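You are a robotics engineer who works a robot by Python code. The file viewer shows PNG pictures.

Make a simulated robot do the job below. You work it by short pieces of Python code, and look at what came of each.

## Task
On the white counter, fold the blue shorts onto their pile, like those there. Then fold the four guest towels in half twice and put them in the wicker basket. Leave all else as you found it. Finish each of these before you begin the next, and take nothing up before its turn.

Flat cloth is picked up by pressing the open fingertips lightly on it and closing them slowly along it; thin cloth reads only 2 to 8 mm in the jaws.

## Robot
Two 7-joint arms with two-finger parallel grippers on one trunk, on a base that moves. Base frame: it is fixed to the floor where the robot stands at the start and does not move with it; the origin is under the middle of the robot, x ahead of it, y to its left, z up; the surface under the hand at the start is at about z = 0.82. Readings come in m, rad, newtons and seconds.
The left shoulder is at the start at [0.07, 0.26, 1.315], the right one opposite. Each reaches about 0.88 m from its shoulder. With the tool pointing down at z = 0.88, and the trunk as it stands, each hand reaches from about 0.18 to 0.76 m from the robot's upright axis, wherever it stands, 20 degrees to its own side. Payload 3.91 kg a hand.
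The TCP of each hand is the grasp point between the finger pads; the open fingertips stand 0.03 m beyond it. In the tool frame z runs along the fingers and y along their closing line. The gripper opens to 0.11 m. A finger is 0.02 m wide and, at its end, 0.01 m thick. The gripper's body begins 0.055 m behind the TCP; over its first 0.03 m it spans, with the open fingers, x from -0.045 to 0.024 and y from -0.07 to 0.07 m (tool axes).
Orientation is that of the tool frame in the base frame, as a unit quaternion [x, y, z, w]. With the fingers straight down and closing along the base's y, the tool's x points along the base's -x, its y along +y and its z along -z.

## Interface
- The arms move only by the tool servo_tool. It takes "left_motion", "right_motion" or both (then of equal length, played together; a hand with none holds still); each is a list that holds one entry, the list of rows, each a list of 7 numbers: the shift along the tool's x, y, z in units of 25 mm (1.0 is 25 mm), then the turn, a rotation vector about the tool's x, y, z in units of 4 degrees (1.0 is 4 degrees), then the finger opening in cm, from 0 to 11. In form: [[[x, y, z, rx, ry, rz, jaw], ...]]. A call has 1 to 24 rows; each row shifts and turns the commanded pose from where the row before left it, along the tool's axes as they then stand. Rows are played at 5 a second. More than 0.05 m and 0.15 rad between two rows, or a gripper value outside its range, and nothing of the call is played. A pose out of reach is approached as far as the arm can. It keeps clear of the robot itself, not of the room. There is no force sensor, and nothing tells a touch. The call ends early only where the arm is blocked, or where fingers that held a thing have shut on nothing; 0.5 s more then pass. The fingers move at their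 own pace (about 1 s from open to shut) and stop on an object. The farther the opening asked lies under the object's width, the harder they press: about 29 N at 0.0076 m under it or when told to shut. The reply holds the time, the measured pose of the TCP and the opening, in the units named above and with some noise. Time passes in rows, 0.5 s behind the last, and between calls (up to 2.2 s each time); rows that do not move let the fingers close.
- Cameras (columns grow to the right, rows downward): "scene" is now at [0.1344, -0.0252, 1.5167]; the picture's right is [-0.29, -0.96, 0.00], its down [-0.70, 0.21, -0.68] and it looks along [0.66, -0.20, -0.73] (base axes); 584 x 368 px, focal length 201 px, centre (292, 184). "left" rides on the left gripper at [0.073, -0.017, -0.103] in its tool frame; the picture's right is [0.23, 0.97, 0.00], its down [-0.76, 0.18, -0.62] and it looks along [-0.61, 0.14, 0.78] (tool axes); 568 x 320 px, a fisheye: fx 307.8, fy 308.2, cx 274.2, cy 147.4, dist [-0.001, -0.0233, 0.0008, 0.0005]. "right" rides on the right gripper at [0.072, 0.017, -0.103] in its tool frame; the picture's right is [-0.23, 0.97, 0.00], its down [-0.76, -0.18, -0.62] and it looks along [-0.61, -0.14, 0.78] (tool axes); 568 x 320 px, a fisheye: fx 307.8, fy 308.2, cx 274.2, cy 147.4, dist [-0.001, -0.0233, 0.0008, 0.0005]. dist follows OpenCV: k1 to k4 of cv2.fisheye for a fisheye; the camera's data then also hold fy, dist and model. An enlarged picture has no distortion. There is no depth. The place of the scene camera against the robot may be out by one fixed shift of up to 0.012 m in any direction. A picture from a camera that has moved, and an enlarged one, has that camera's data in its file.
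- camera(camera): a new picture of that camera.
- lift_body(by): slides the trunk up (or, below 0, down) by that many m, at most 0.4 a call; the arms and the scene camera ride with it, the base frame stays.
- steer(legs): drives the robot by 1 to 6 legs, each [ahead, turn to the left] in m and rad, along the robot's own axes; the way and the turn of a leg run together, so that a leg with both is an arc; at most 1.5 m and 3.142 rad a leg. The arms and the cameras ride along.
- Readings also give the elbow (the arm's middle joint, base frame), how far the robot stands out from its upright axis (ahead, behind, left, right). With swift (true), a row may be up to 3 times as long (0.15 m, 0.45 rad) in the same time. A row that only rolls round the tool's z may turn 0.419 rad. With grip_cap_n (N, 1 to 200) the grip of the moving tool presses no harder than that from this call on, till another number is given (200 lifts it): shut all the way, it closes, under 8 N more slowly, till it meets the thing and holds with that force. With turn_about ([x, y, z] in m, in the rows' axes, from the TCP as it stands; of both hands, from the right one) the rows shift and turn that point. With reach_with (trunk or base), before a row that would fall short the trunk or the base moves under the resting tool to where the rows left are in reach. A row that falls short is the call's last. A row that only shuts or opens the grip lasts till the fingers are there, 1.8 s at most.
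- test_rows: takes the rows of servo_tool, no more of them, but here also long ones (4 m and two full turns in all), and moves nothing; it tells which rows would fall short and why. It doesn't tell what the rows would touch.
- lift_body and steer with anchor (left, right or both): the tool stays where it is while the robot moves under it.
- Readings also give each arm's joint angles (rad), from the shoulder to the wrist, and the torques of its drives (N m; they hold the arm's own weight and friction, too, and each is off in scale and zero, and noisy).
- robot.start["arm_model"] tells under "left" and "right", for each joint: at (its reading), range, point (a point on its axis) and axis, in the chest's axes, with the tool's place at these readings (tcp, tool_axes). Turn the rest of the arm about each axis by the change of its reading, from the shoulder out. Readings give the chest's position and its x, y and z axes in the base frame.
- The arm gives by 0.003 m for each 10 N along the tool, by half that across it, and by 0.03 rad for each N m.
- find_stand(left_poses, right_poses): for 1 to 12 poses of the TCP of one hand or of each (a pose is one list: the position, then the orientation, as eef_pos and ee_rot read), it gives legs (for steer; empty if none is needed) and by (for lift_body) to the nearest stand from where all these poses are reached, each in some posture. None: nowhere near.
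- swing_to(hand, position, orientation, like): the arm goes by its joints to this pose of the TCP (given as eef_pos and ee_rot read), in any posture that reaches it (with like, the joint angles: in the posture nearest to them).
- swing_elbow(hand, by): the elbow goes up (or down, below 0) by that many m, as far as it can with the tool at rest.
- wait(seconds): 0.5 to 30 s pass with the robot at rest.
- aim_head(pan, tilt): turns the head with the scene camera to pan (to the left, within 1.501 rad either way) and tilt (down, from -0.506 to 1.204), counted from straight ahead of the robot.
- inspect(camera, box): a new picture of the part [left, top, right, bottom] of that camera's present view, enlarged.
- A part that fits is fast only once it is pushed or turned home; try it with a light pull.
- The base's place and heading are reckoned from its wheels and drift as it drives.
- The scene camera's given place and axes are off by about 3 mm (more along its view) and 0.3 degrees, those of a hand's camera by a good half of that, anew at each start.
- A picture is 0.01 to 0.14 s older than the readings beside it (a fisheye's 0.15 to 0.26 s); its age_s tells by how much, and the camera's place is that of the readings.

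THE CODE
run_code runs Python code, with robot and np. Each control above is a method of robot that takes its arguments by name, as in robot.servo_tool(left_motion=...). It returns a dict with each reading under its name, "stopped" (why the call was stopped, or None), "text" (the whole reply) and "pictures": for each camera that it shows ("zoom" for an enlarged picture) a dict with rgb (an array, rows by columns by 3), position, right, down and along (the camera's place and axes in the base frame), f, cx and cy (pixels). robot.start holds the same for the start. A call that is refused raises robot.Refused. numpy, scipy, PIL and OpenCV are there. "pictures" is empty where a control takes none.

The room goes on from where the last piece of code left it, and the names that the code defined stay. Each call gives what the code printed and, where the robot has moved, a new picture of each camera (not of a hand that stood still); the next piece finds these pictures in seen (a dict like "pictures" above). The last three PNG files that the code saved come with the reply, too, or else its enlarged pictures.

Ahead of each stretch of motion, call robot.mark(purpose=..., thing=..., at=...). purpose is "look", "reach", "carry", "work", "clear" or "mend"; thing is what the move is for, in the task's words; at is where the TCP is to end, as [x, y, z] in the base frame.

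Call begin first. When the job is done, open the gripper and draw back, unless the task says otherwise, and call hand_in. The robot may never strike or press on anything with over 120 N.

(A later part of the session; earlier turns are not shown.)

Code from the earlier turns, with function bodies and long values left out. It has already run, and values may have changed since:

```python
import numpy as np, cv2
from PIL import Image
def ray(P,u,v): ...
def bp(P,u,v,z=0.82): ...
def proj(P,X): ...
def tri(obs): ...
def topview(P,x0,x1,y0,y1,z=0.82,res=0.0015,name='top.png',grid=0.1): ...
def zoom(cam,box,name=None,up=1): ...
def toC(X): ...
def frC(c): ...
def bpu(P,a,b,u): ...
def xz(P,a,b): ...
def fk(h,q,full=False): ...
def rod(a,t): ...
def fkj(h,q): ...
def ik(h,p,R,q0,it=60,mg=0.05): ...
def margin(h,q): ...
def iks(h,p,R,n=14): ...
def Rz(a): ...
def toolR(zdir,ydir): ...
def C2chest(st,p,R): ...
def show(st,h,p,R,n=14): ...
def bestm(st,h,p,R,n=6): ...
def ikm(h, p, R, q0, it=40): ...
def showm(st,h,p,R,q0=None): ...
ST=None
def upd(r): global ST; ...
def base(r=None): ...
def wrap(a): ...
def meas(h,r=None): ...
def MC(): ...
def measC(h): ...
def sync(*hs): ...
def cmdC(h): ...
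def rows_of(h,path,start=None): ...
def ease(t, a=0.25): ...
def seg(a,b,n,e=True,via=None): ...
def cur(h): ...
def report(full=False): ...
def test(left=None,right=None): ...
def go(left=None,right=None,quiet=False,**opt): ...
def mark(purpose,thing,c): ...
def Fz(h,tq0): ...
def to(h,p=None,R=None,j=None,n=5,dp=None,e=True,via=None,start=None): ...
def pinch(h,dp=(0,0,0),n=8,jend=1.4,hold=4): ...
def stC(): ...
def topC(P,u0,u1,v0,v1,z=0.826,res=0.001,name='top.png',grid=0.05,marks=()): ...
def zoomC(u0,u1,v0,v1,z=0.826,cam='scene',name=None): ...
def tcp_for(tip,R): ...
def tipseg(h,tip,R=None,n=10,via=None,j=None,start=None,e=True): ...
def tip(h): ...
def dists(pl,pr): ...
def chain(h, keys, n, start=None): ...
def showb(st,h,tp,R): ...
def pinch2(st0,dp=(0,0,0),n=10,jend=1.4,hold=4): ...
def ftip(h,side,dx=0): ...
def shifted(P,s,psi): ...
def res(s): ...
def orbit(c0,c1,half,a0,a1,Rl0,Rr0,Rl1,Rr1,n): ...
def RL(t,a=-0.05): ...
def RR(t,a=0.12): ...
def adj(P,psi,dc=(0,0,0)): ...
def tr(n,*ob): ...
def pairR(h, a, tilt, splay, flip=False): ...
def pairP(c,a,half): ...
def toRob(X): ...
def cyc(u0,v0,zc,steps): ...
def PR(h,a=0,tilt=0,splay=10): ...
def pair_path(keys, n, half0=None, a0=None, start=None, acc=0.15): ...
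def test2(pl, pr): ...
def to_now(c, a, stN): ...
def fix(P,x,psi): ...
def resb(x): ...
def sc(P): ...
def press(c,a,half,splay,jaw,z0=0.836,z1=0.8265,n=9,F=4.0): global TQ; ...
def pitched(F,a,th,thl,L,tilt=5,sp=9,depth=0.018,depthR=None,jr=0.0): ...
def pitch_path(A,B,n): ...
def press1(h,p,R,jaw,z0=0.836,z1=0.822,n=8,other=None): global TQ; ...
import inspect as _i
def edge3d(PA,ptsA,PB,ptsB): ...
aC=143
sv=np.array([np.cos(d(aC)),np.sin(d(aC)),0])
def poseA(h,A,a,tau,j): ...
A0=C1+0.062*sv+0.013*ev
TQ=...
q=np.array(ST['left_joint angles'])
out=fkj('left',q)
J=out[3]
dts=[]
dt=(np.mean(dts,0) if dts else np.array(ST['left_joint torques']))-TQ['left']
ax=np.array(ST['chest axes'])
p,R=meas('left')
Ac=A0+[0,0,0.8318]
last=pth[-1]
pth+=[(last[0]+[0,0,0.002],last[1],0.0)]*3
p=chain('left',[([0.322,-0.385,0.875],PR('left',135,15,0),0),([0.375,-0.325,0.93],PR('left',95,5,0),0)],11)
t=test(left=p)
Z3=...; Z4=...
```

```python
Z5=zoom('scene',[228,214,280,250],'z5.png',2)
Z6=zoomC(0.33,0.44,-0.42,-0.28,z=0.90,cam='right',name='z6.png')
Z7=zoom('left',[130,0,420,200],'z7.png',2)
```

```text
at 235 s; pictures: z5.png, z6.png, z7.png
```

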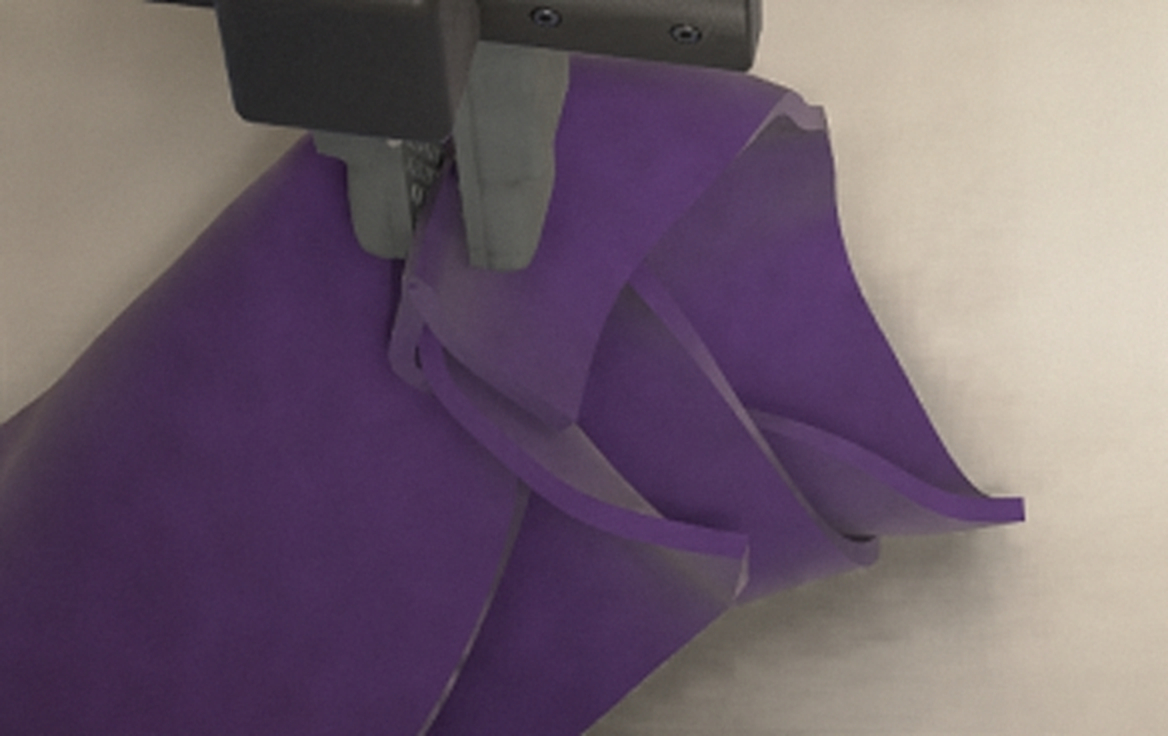

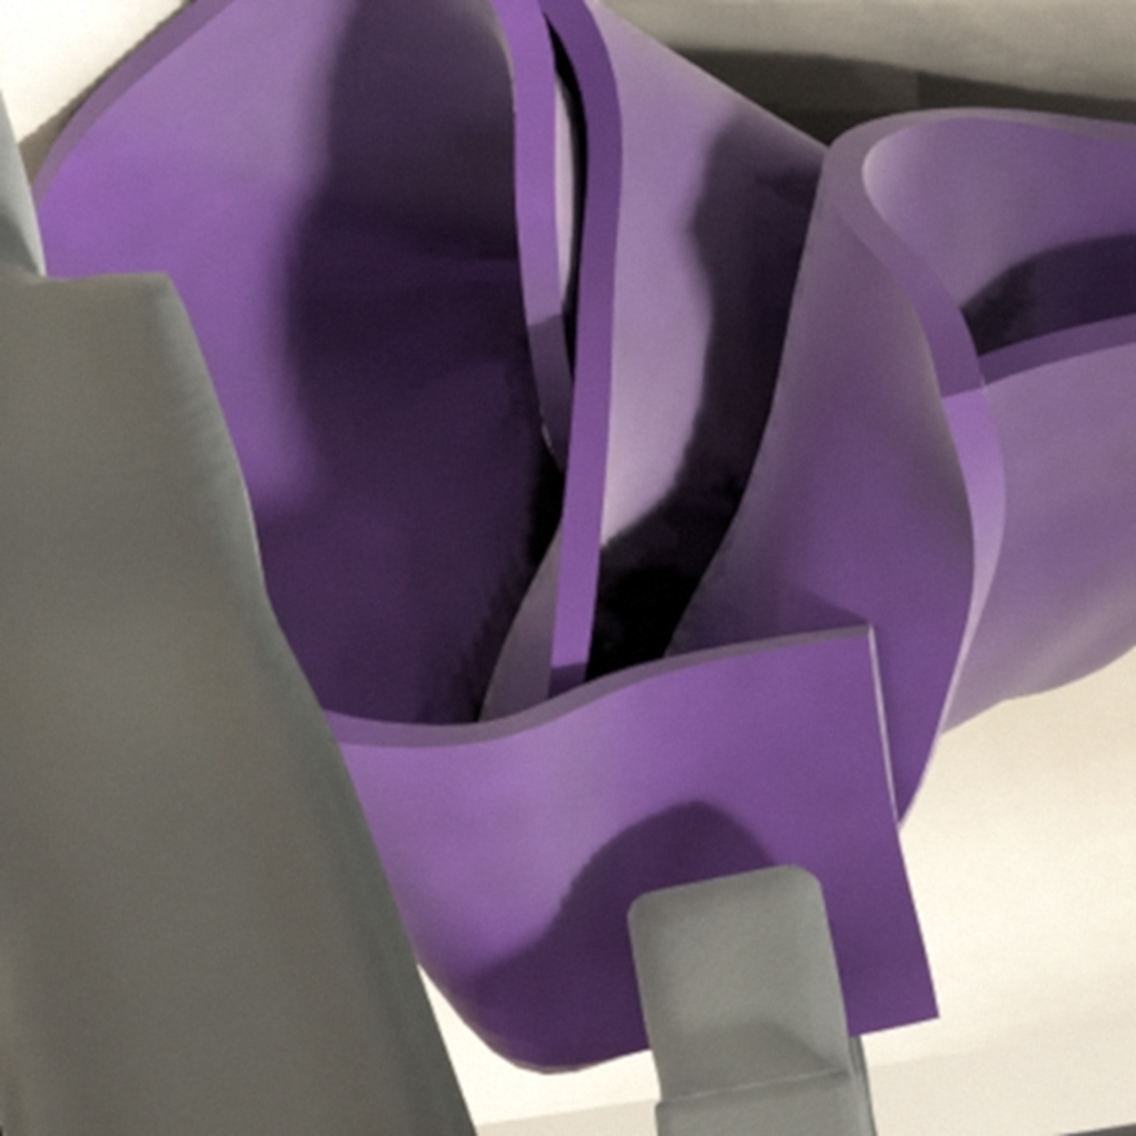

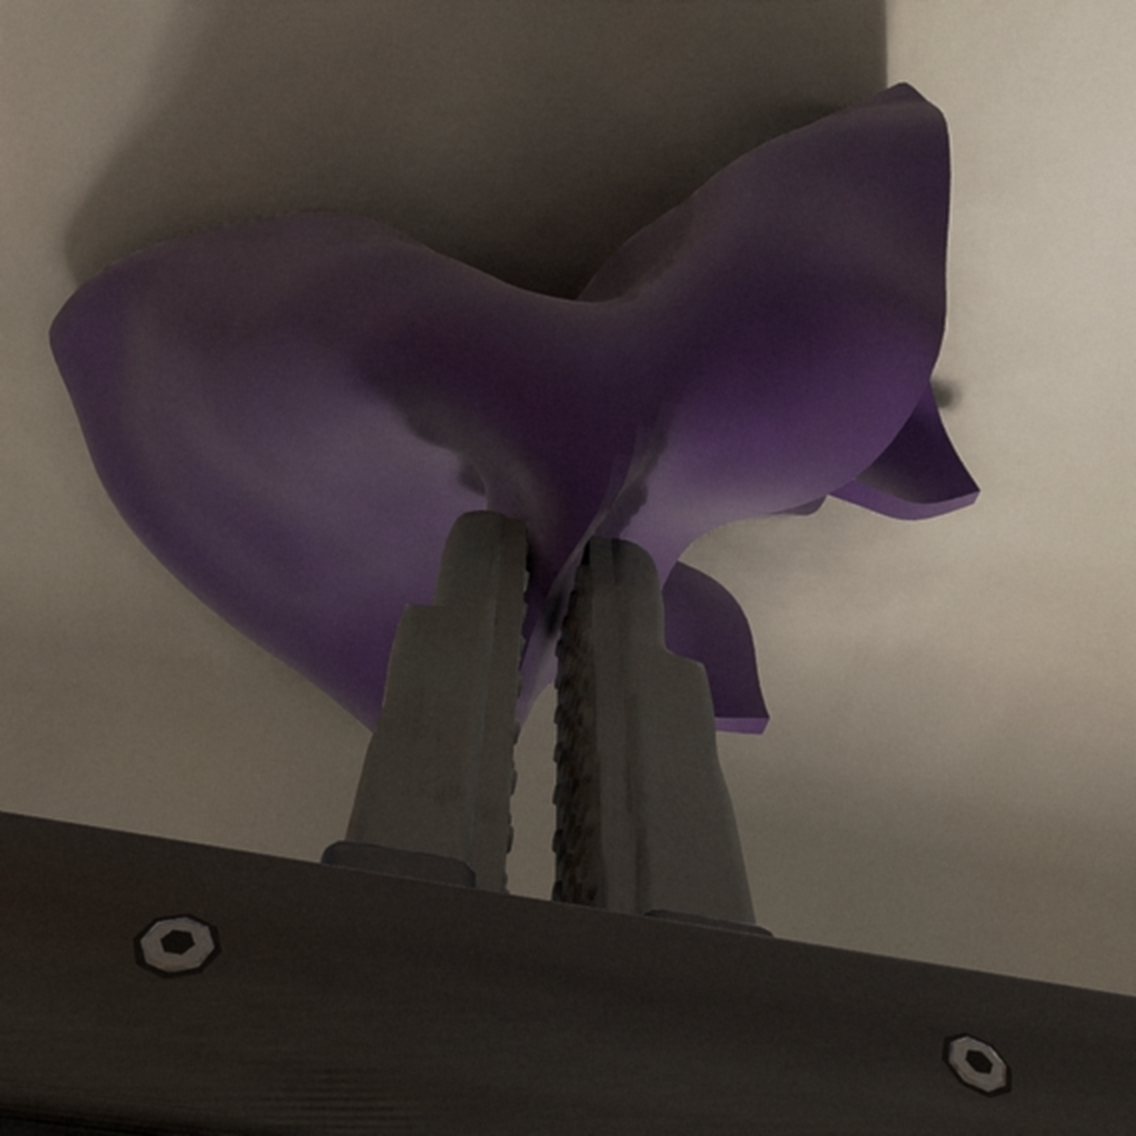

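```python
Z5s=sc(Z5);Z4s=sc(Z4)
Nn=tr('N',(Z4s,500,474),(Z3,698,660))
k1=tr('kink1',(Z5s,747,545),(Z7,767,725),(Z6,845,160))
tr('kink1 b',(Z5s,747,545),(Z7,767,725))
k2=tr('kink2',(Z5s,878,550),(Z7,822,505))
c2=tr('C2',(Z5s,1023,510),(Z7,977,497),(Z3,308,542))
tr('C2 b',(Z5s,1023,510),(Z7,977,497))
rg=tr('ridge',(Z5s,822,112),(Z7,905,88))
c1=tr('C1',(Z5s,575,425),(Z6,872,628))
tr('F',(Z4s,358,268),(Z7,52,330))
print(np.linalg.norm(Nn-k1),np.linalg.norm(k1-tip('left')),np.linalg.norm(c2-rg),np.linalg.norm(c1-rg),tip('left'))
Z8=zoomC(0.24,0.42,-0.44,-0.30,z=0.86,cam='right',name='z8.png')
```

```text
N [ 0.2694 -0.3042  0.8431] [(-0.3, -1.4), (1.2, -1.2)]
kink1 [ 0.3452 -0.3807  0.8757] [(9.3, 19.2), (12.6, -25.2), (36.0, 42.7)]
kink1 b [ 0.3424 -0.3776  0.8919] [(-7.0, 2.2), (6.1, -0.5)]
kink2 [ 0.3711 -0.3856  0.8367] [(-13.8, 5.4), (11.8, -1.7)]
C2 [ 0.3871 -0.4133  0.8371] [(-2.1, -3.2), (7.7, -8.9), (8.7, -1.7)]
C2 b [ 0.3838 -0.4133  0.8388] [(-4.5, 2.5), (4.5, -0.9)]
ridge [ 0.4487 -0.358   0.8565] [(-10.0, 5.0), (13.6, -4.5)]
C1 [ 0.3551 -0.3479  0.9039] [(-0.3, -2.7), (2.7, -2.8)]
F [ 0.3475 -0.2065  0.8355] [(-2.9, -1.1), (6.7, 1.3)]
0.11255834097051408 0.08408860165982274 0.0850556147106394 0.1053710986247637 [ 0.3754 -0.3239  0.9298]
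at 235 s; pictures: z8.png
```

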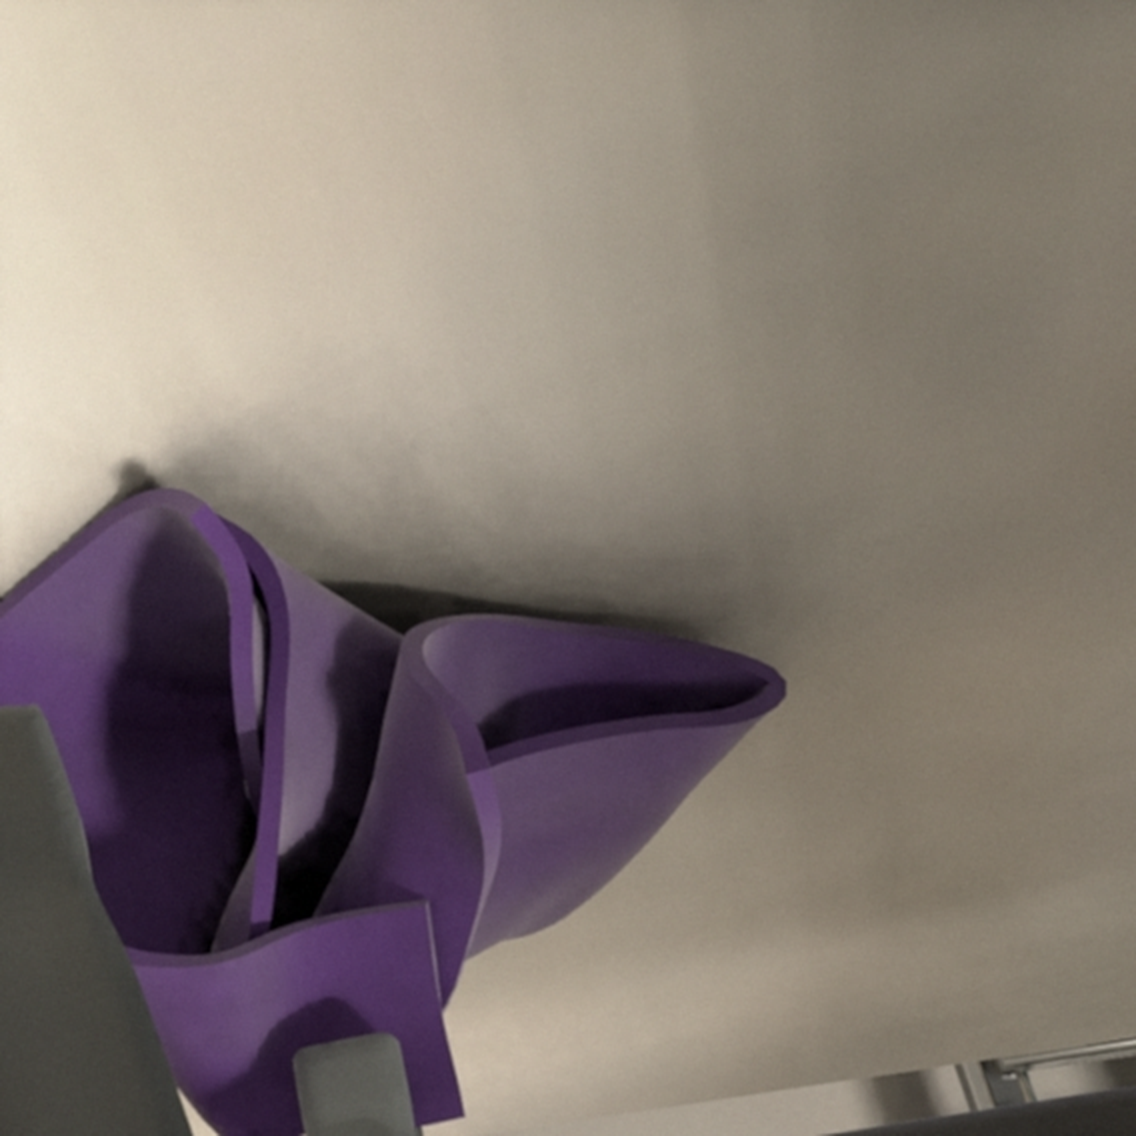

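```python
D1=tr('D1',(Z5s,747,545),(Z7,767,725),(Z8,480,771))
tr('D1 sr',(Z5s,747,545),(Z8,480,771));tr('D1 lr',(Z7,767,725),(Z8,480,771))
print('end edge');edge3d(Z5s,[(700,541),(660,535),(580,510),(500,455),(445,390)],Z8,[(480,771),(489,810),(490,860),(472,935),(445,1005)])
print('side edge');edge3d(Z8,[(465,740),(445,705),(420,670),(416,645),(440,625),(500,617),(600,628)],Z5s,[(747,545),(744,575),(738,598),(660,670),(585,735),(400,900)])
print('side edge L');edge3d(Z8,[(465,740),(445,705),(420,670)],Z7,[(767,725),(757,690),(752,640),(735,600),(705,572),(680,560)])
```

```text
D1 [ 0.3429 -0.3773  0.8927] [(-7.6, -0.4), (6.1, -0.5), (1.6, -1.8)]
D1 sr [ 0.3432 -0.3799  0.8943] [(-0.4, -2.5), (1.5, -1.6)]
D1 lr [ 0.3426 -0.3752  0.8926] [(1.0, -1.8), (2.1, 0.6)]
end edge
(700, 541) (np.float64(0.2), array([ 0.343 , -0.3718,  0.892 ]))
(660, 535) (np.float64(0.30000000000000004), array([ 0.3423, -0.3652,  0.8931]))
(580, 510) (np.float64(0.30000000000000004), array([ 0.3424, -0.3518,  0.8973]))
(500, 455) (np.float64(0.30000000000000004), array([ 0.3463, -0.3378,  0.9047]))
(445, 390) (np.float64(0.30000000000000004), array([ 0.352 , -0.3278,  0.9131]))
side edge
(465, 740) (np.float64(0.2), array([ 0.345 , -0.3786,  0.8865]))
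(445, 705) (np.float64(0.4), array([ 0.3468, -0.3767,  0.8763]))
(420, 670) (np.float64(0.30000000000000004), array([ 0.3496, -0.3742,  0.8652]))
(416, 645) (np.float64(0.30000000000000004), array([ 0.3489, -0.371 ,  0.8568]))
(440, 625) (np.float64(0.2), array([ 0.3424, -0.3612,  0.8466]))
(500, 617) (np.float64(0.2), array([ 0.3287, -0.3472,  0.8385]))
(600, 628) (np.float64(0.2), array([ 0.3077, -0.3326,  0.8373]))
side edge L
(465, 740) (np.float64(0.1), array([ 0.3443, -0.3723,  0.8827]))
(445, 705) (np.float64(0.0), array([ 0.3462, -0.3713,  0.8729]))
(420, 670) (np.float64(0.0), array([ 0.3489, -0.3673,  0.8607]))
at 235 s; pictures: none, as the robot has not moved
```

```python
Rg=PR('right',0,0,48);zax=Rg[:,2]
tg=np.array([0.3455,-0.3565,0.8725]);pre=tg-0.05*zax
mark('mend','purple guest towel',tg-0.03*zax)
p=tipseg('right',pre,Rg,n=11,j=3.0,via=pre-0.09*zax+[0.01,0,0])
t=test(right=p+[(tg-0.03*zax,Rg,3.0)])
if 'every row' in t['text']:
    go(right=p)
    Z8=zoom('right',[170,0,420,200],'z8.png',2)
    Z4=zoomC(0.25,0.45,-0.48,-0.25,z=0.88,cam='scene',name='z4.png')
```

```text
every row is in reach
left C [ 0.376  -0.3272  0.9595] err mm [ 0.8  0.4 -0.4] rot 0.3 open 0.0072 q [ 1.69  0.19 -2.15  1.63 -1.1   0.07 -0.23] el [ 0.27 -0.18  1.35]
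right C [ 0.3457 -0.4156  0.9261] err mm [0.2 0.3 0.1] rot 0.3 open 0.0302 q [ 1.08  0.35 -1.61  1.7  -0.55 -0.26  1.15] el [ 0.34 -0.84  1.14]
t 237.9 chest z 1.3194 stopped None
at 238 s; pictures: scene, right, z8.png, z4.png
```

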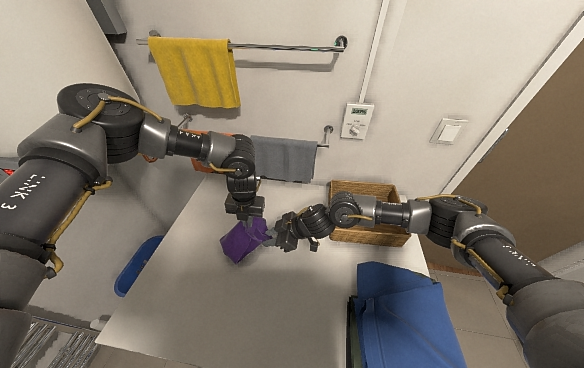

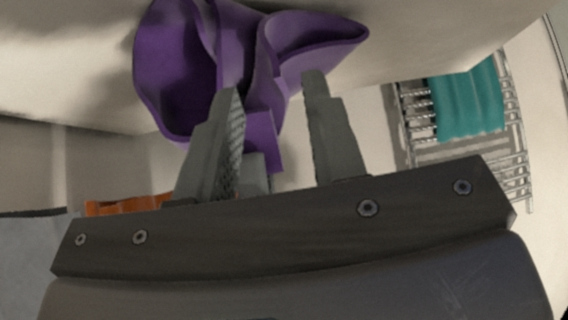

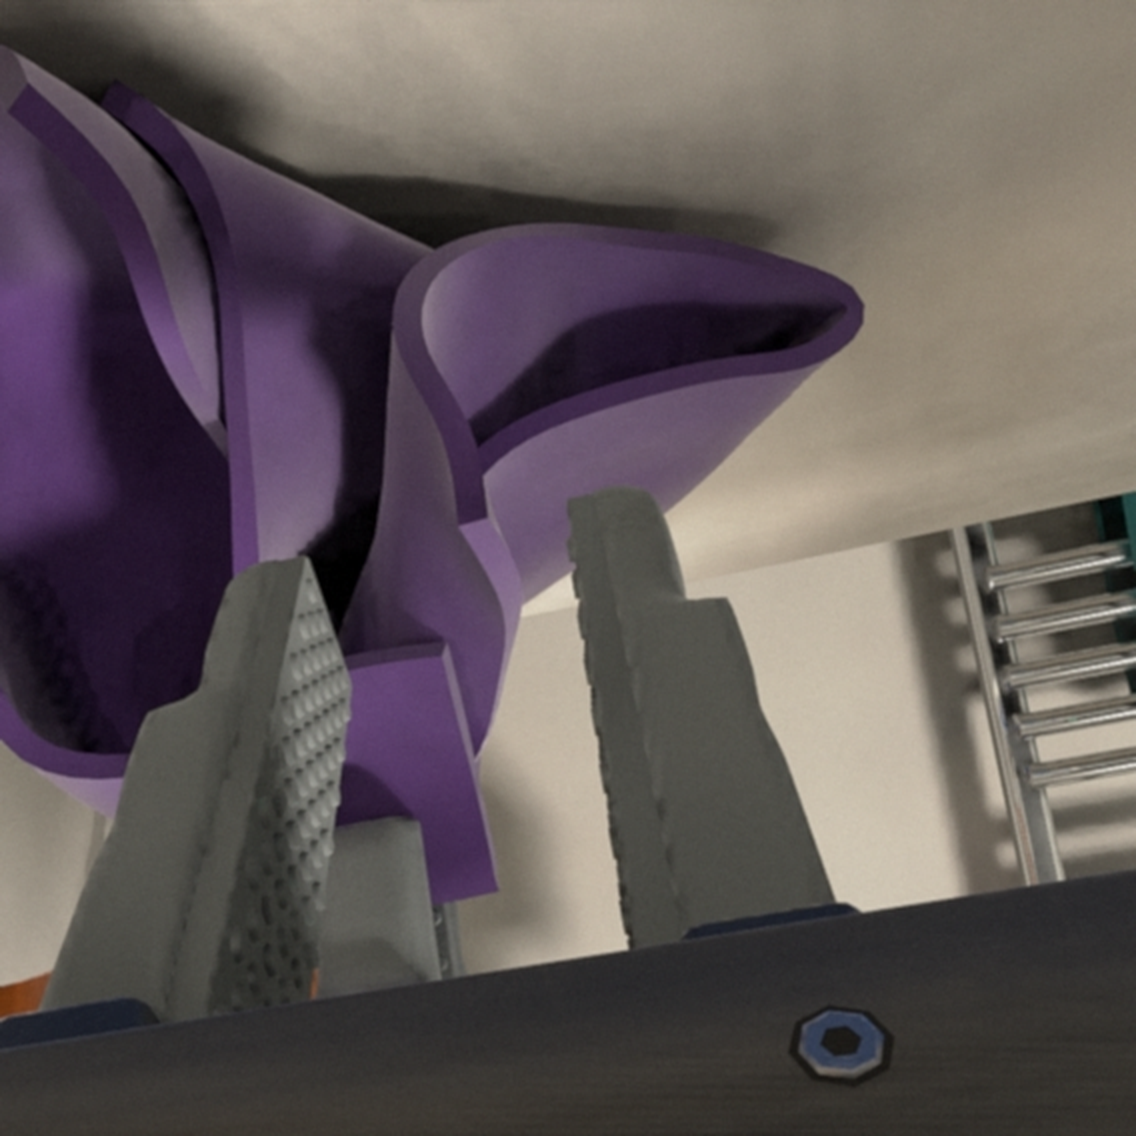

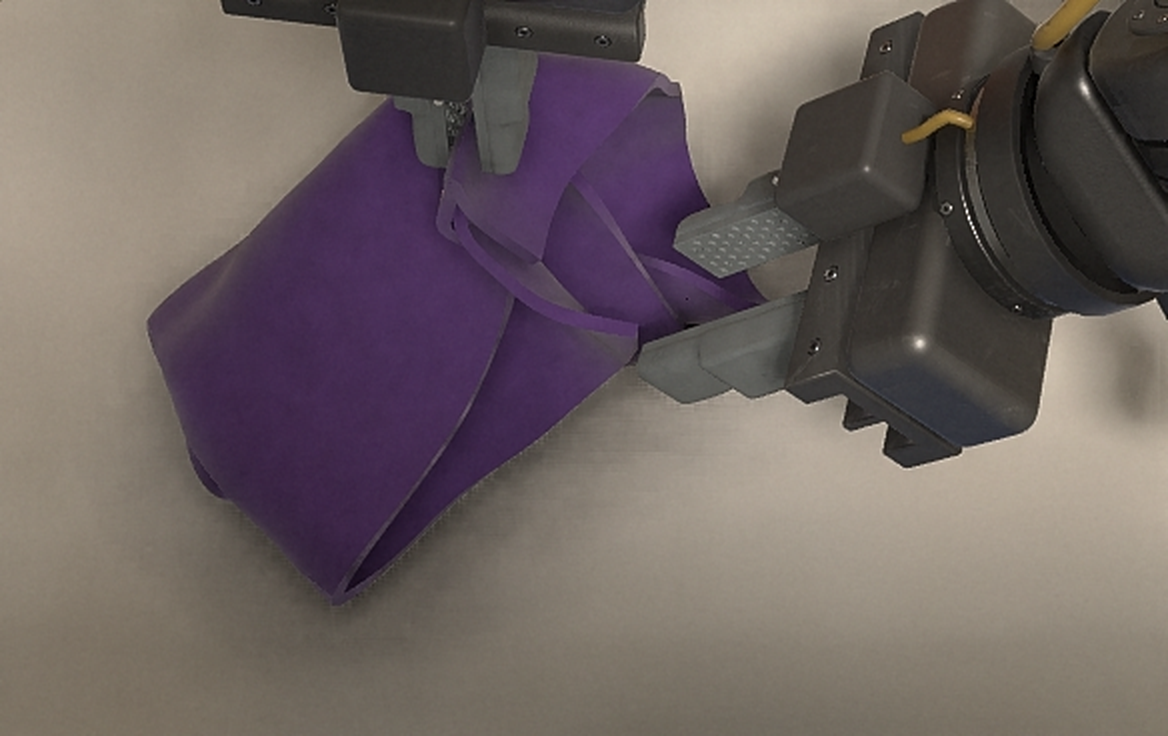

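```python
p=tipseg('right',tg,Rg,n=4,j=3.0);p+=[(p[-1][0],Rg,0.0)]
go(right=p,grip_cap_n=200)
if ST['right_opening']>0.001:
    mark('mend','purple guest towel',[0.38,-0.30,1.0])
    c=cur('left');go(left=[c,c],grip_cap_n=2.5)
    go(left=to('left',dp=[0.005,0.025,0.03],n=7))
    print(Fz('left',TQ['left']))
    Z8=zoom('right',[120,0,420,240],'z8.png',2)
    Z4=zoomC(0.25,0.45,-0.45,-0.22,z=0.90,cam='scene',name='z4.png')
```

```text
left C [ 0.3759 -0.3273  0.9594] err mm [ 0.7  0.3 -0.5] rot 0.3 open 0.0072 q [ 1.69  0.19 -2.15  1.63 -1.1   0.07 -0.23] el [ 0.27 -0.18  1.35]
right C [ 0.3453 -0.3787  0.8928] err mm [-0.2  0.1  0.2] rot 0.3 open 0.003 q [ 1.02  0.24 -1.62  1.54 -0.5  -0.25  1.08] el [ 0.33 -0.8   1.12]
t 239.7 chest z 1.3194 stopped None
left C [ 0.376  -0.3272  0.9595] err mm [ 0.7  0.4 -0.4] rot 0.3 open 0.0072 q [ 1.69  0.19 -2.15  1.63 -1.1   0.07 -0.23] el [ 0.27 -0.18  1.35]
right C [ 0.3454 -0.3788  0.8927] err mm [-0.1 -0.1  0.1] rot 0.3 open 0.003 q [ 1.02  0.24 -1.62  1.54 -0.5  -0.25  1.08] el [ 0.33 -0.8   1.12]
t 240.4 chest z 1.3194 stopped None
left C [ 0.3784 -0.3051  0.9854] err mm [-1.8 -2.5 -4.5] rot 1.2 open 0.007 q [ 1.75  0.25 -2.16  1.66 -1.09  0.12 -0.27] el [ 0.27 -0.16  1.37]
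right C [ 0.3482 -0.3752  0.8976] err mm [2.7 3.6 5. ] rot 0.7 open 0.0032 q [ 1.04  0.24 -1.64  1.54 -0.48 -0.24  1.09] el [ 0.33 -0.8   1.13]
t 242.1 chest z 1.3191 stopped None
[-7.1968 -7.2064 -9.5507]
at 243 s; pictures: scene, right, left, z8.png, z4.png
```

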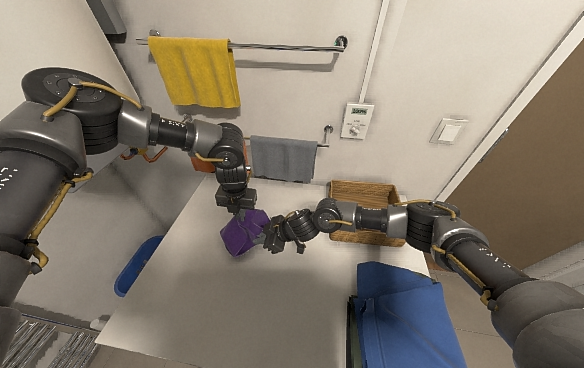

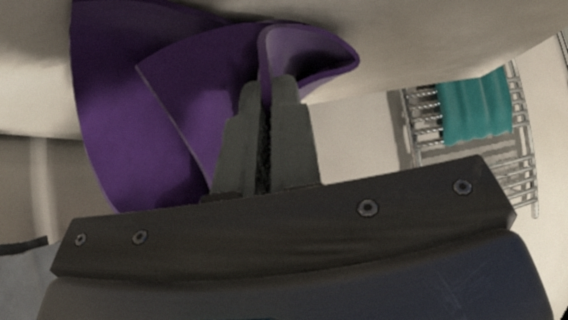

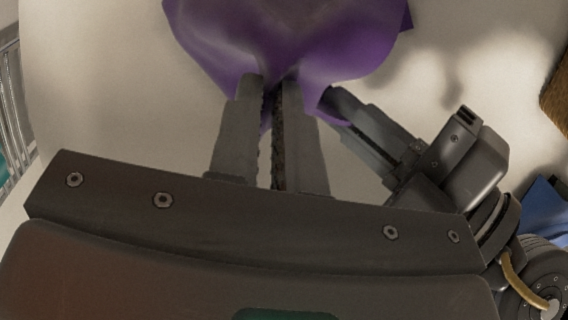

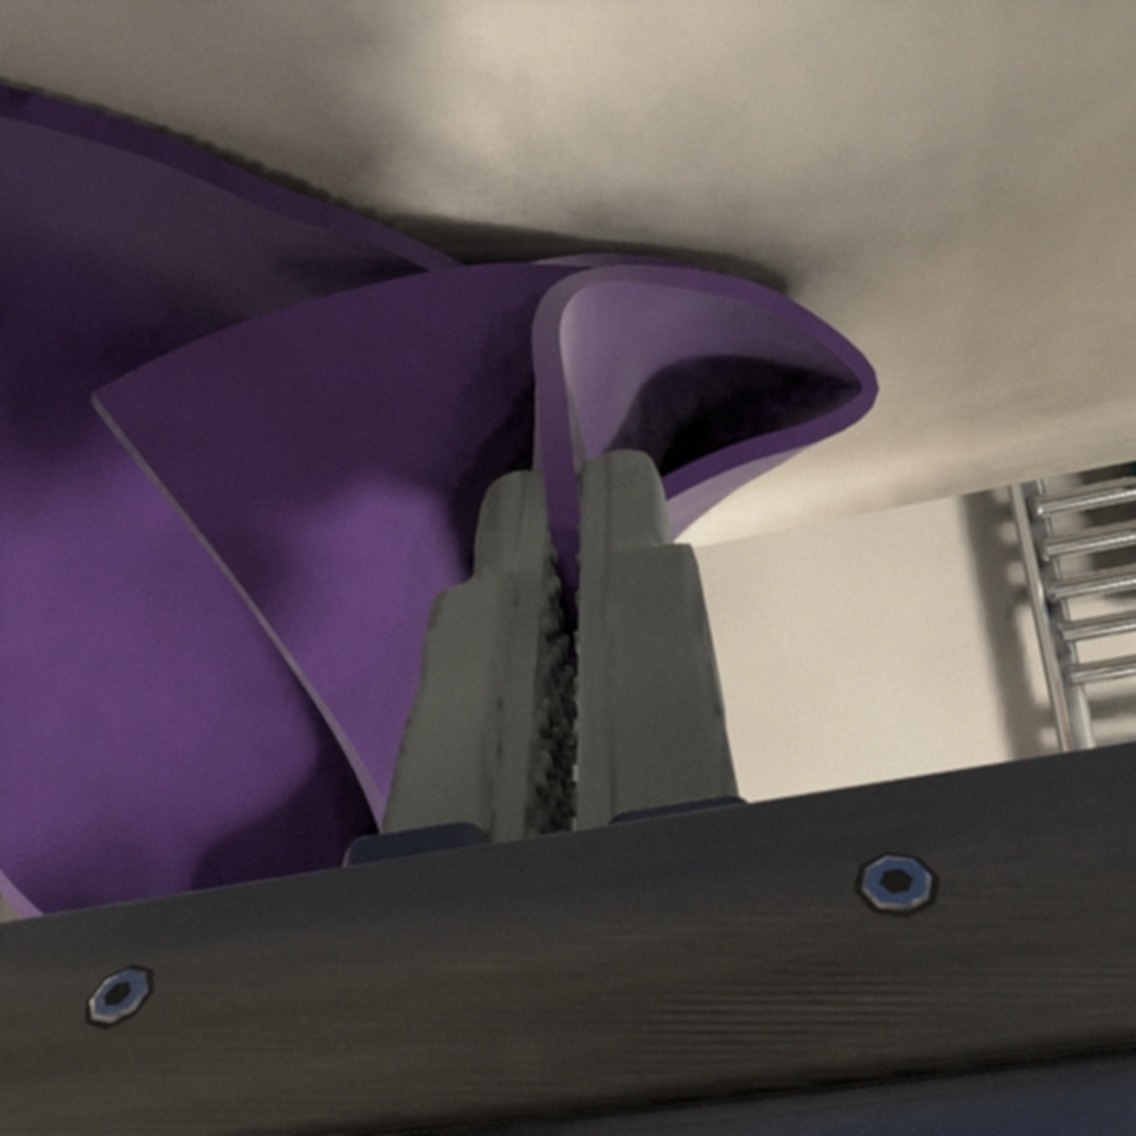

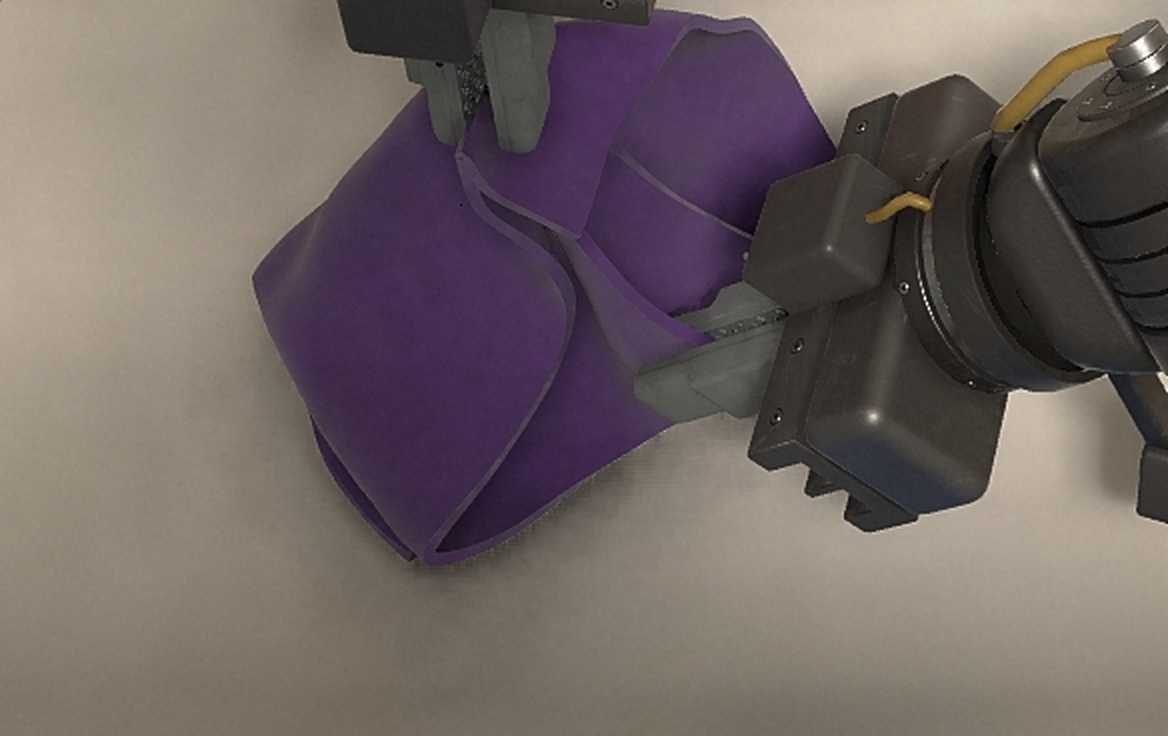

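```python
FLIP={'left':False,'right':False}
def PR(h,a=0,tilt=0,splay=10): return pairR(h,a,tilt,splay,FLIP[h])
mark('mend','purple guest towel',[0.35,-0.50,1.25])
c=cur('left')
pl=[(c[0]+[-0.002,-0.008,-0.008],c[1],0.0),(c[0]+[-0.003,-0.012,-0.012],c[1],3.0),(c[0]+[-0.003,-0.012,-0.008],c[1],3.0)]
pl+=chain('left',[([0.375,-0.27,1.01],PR('left',-60,0,15),3.5),([0.35,-0.26,1.05],PR('left',0,0,58),4.0)],19,start=pl[-1])
pr=[cur('right')]*5+chain('right',[([0.347,-0.44,1.0],PR('right',0,0,38),0),([0.35,-0.49,1.23],PR('right',0,0,22),0)],17)
if test2(pl,pr):
    go(pl,pr,grip_cap_n=200)
    robot.wait(seconds=1.0)
    Ps=robot.camera(camera='scene')['pictures']['scene'];Image.fromarray(Ps['rgb']).resize((1168,736),Image.LANCZOS).save('s.png')
    Pl=robot.camera(camera='left')['pictures']['left'];Image.fromarray(Pl['rgb']).resize((1136,640),Image.LANCZOS).save('l.png')
```

```text
every row is in reach
left C [ 0.3508 -0.2345  1.0655] err mm [ 0.8  0.1 -0.4] rot 0.3 open 0.0391 q [ 1.37  0.94 -1.56  1.6  -0.85  0.75  0.68] el [0.1  0.04 1.27]
right C [ 0.35   -0.5005  1.2578] err mm [ 0.   0.8 -0. ] rot 0.0 open 0.003 q [ 2.01  0.34 -1.53  1.93 -1.2   0.35  1.92] el [ 0.34 -0.84  1.48]
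t 247.6 chest z 1.3195 stopped None
at 249 s; pictures: scene, right, left, s.png, l.png
```

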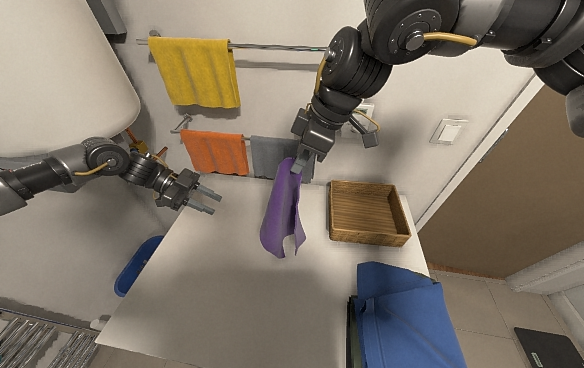

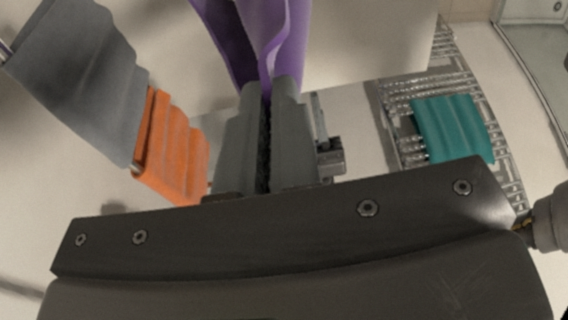

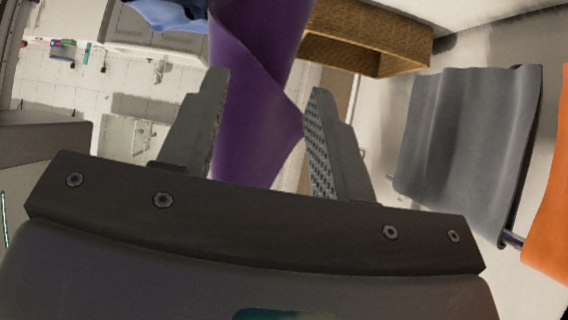

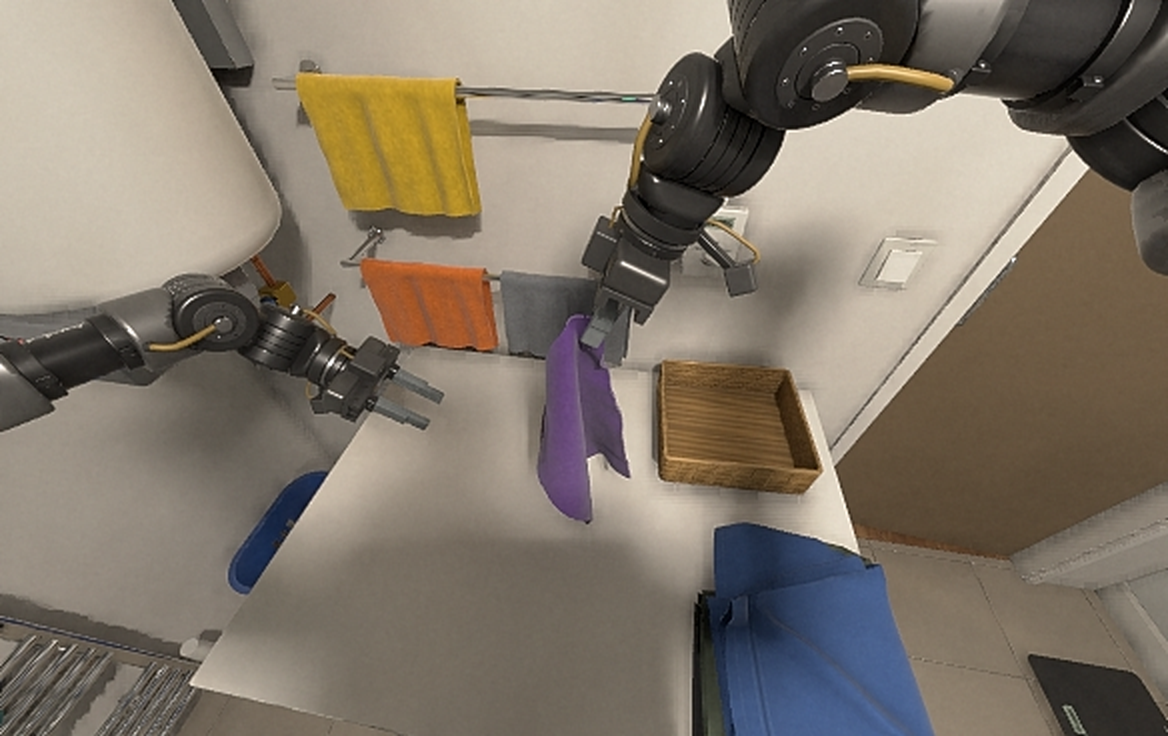

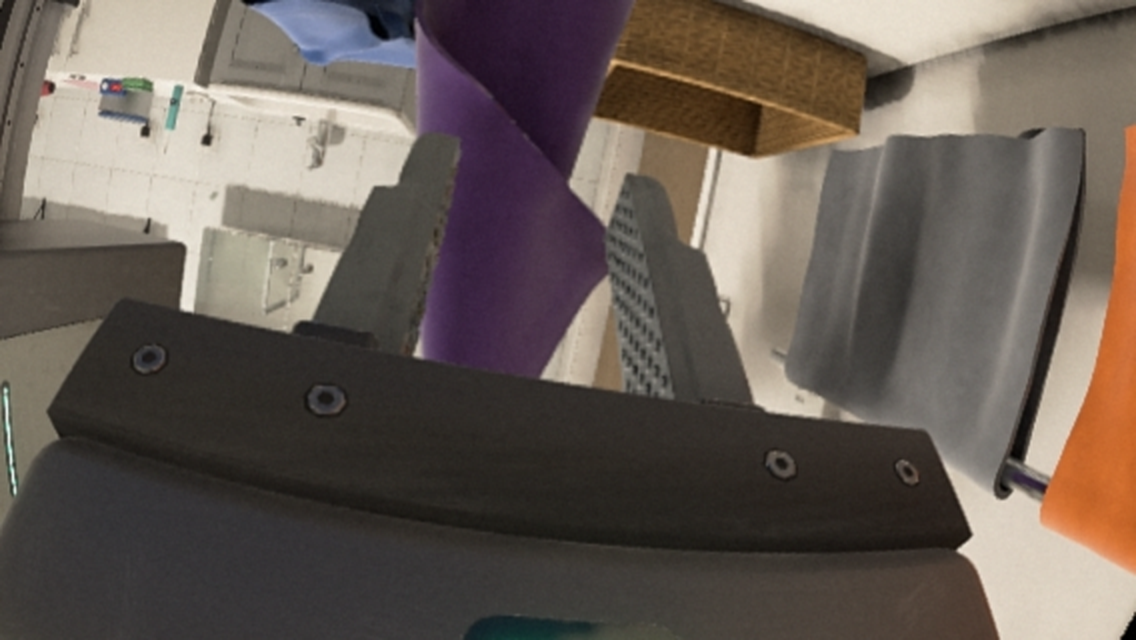

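```python
Z4=zoom('scene',[255,150,330,270],'z4.png',2)
Z7=zoom('left',[190,0,350,200],'z7.png',2)
Z8=zoom('right',[170,0,340,130],'z8.png',2)
```

```text
at 252 s; pictures: z4.png, z7.png, z8.png
```

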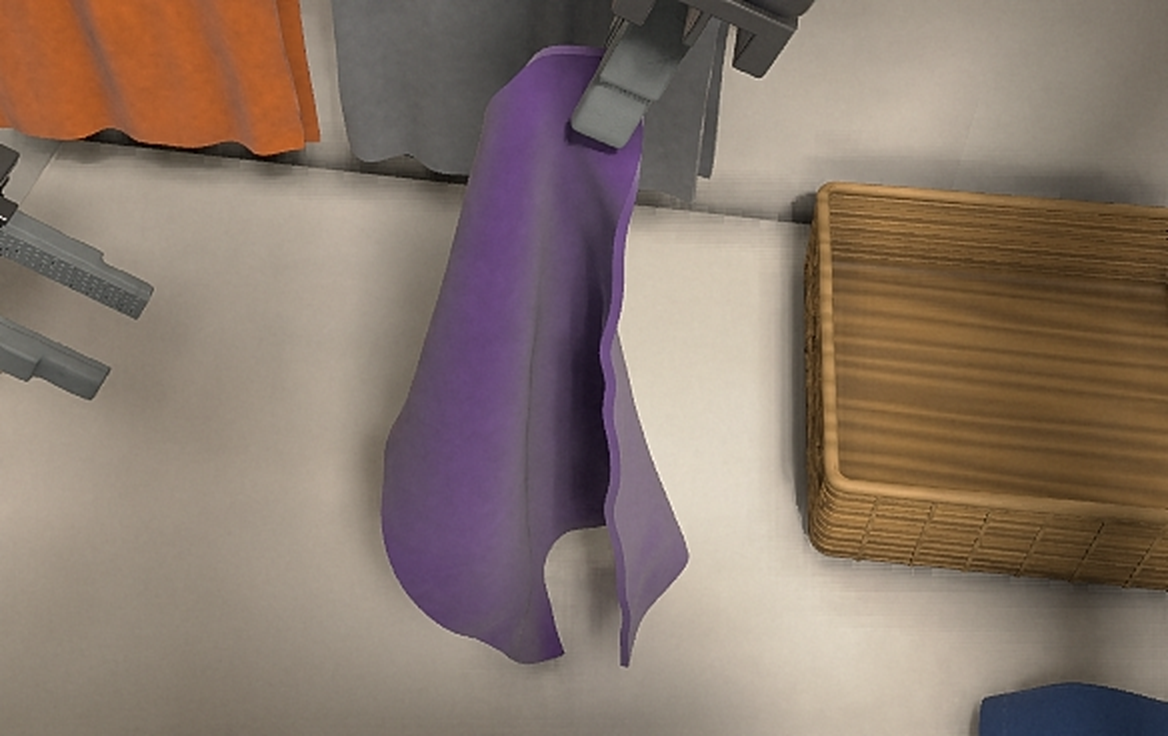

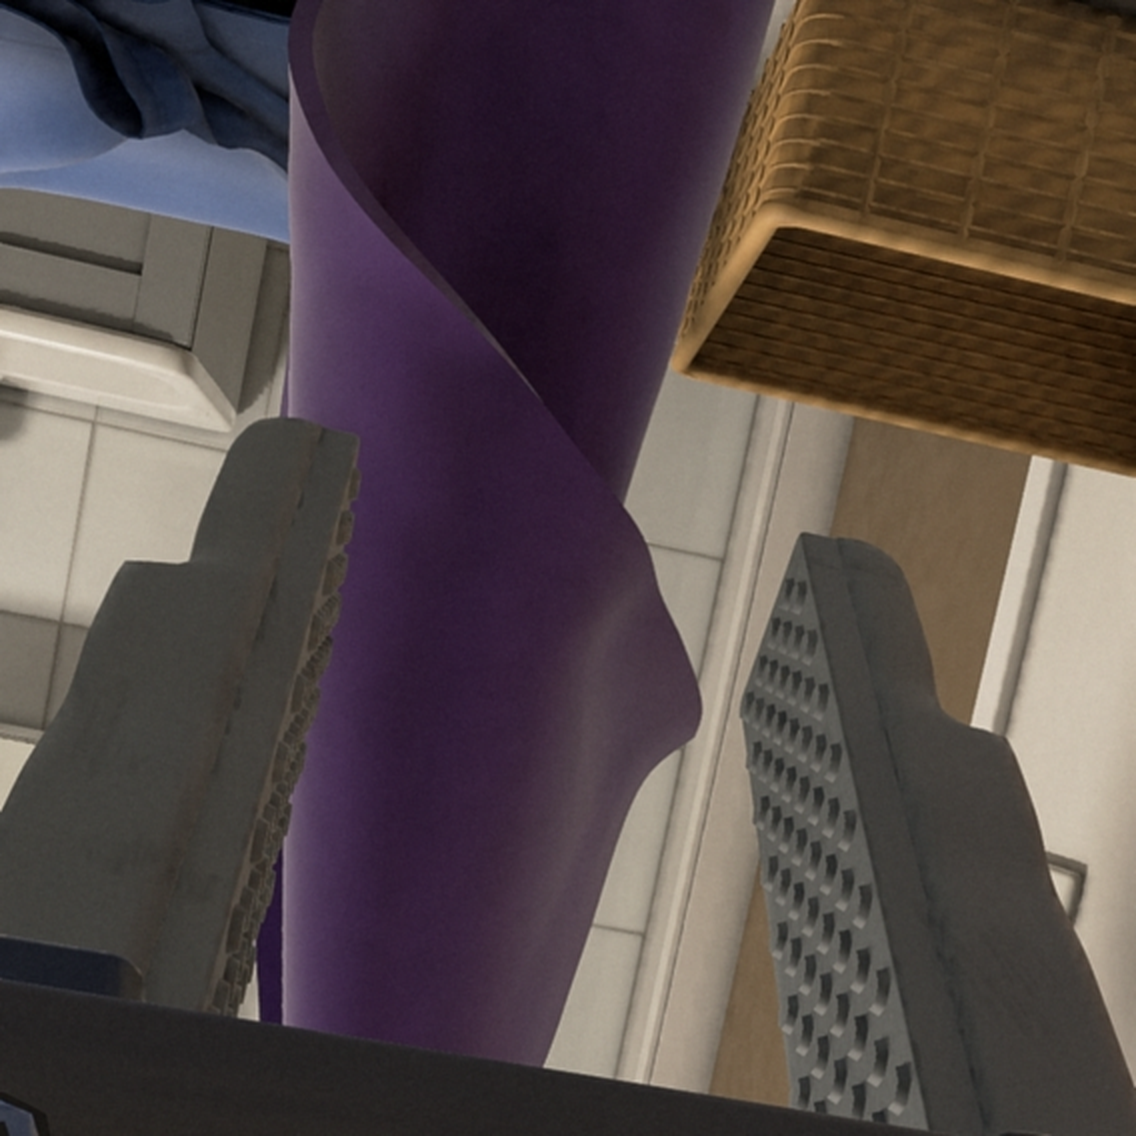

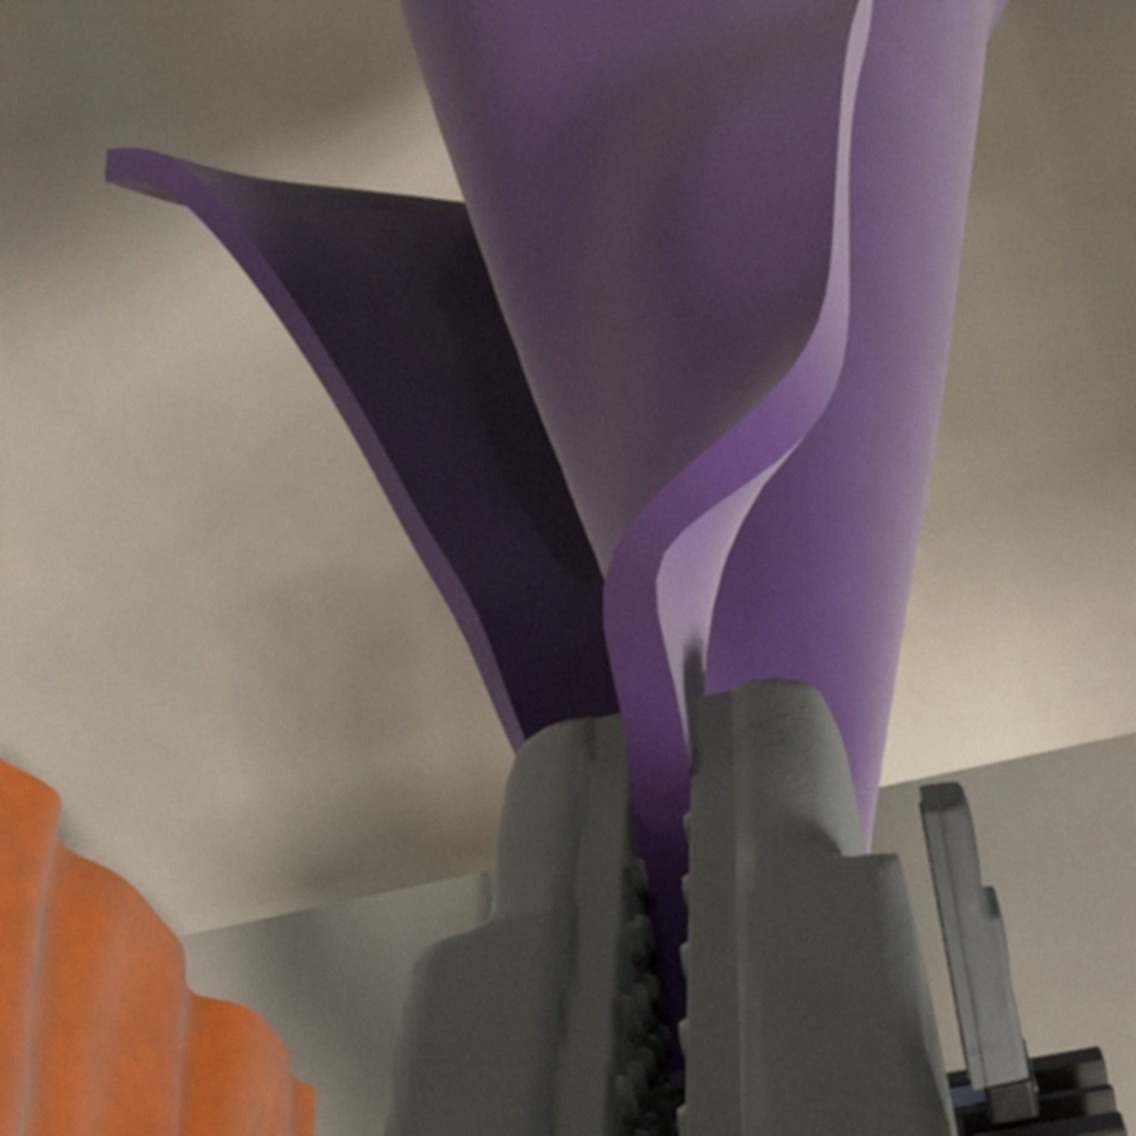

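```python
D2=tr('D2',(Z7,697,735),(Z8,107,165))
print('end edge');edge3d(Z7,[(680,748),(650,772),(622,830),(590,930),(560,1030)],Z8,[(107,165),(180,185),(215,222),(300,345),(400,510),(470,620),(520,740)])
print('side edge');edge3d(Z7,[(698,690),(672,625),(650,550),(625,505),(560,425),(480,320)],Z8,[(107,160),(150,152),(220,173),(330,190),(465,204),(800,230)])
print(tip('right'))
```

```text
D2 [ 0.4154 -0.4703  1.0698] [(24.6, 18.6), (39.0, -32.9)]
end edge
(680, 748) (np.float64(90.1), array([ 0.4073, -0.458 ,  1.0716]))
(650, 772) (np.float64(100.69999999999999), array([ 0.4035, -0.4617,  1.0788]))
(622, 830) (np.float64(93.29999999999998), array([ 0.3997, -0.4676,  1.0929]))
(590, 930) (np.float64(64.5), array([ 0.3958, -0.4844,  1.1179]))
(560, 1030) (np.float64(27.5), array([ 0.3915, -0.4988,  1.1445]))
side edge
(698, 690) (np.float64(0.5), array([ 0.3945, -0.4383,  1.0539]))
(672, 625) (np.float64(0.4), array([ 0.3846, -0.4264,  1.0425]))
(650, 550) (np.float64(0.1), array([ 0.3755, -0.4143,  1.0301]))
(625, 505) (np.float64(0.2), array([ 0.3683, -0.4071,  1.0237]))
(560, 425) (np.float64(0.30000000000000004), array([ 0.3528, -0.3946,  1.0141]))
(480, 320) (np.float64(0.6), array([ 0.3357, -0.3802,  1.0026]))
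[ 0.3501 -0.4892  1.23  ]
at 252 s; pictures: none, as the robot has not moved
```

```python
Z7b=zoom('left',[190,0,350,200],'z7.png',2);Z8b=zoom('right',[170,0,340,130],'z8.png',2)
print(np.abs(Z7b['rgb'].astype(float)-Z7['rgb']).mean(),np.abs(Z8b['rgb'].astype(float)-Z8['rgb']).mean())
for z in np.arange(1.10,0.99,-0.015):
    X=bp(Z8,107/2,165/2,z);print(round(z,3),toC(X),round(np.linalg.norm(toC(X)-tip('right')),3),2*proj(Z7,X)[0])
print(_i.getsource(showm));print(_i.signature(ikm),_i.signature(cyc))
```

```text
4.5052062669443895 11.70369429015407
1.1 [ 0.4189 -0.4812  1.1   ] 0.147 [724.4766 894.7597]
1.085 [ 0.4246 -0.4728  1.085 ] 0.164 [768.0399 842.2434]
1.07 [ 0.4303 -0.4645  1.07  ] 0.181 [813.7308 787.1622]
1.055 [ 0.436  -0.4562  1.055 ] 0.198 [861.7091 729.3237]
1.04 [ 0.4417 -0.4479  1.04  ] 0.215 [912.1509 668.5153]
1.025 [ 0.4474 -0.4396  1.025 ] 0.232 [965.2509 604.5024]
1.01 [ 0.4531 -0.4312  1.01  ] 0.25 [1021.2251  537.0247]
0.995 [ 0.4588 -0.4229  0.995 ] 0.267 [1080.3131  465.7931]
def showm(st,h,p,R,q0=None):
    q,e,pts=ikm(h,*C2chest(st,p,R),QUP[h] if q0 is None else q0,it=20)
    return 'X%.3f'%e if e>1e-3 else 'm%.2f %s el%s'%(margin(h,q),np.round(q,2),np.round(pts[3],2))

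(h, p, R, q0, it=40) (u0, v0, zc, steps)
at 255 s; pictures: z7.png, z8.png
```

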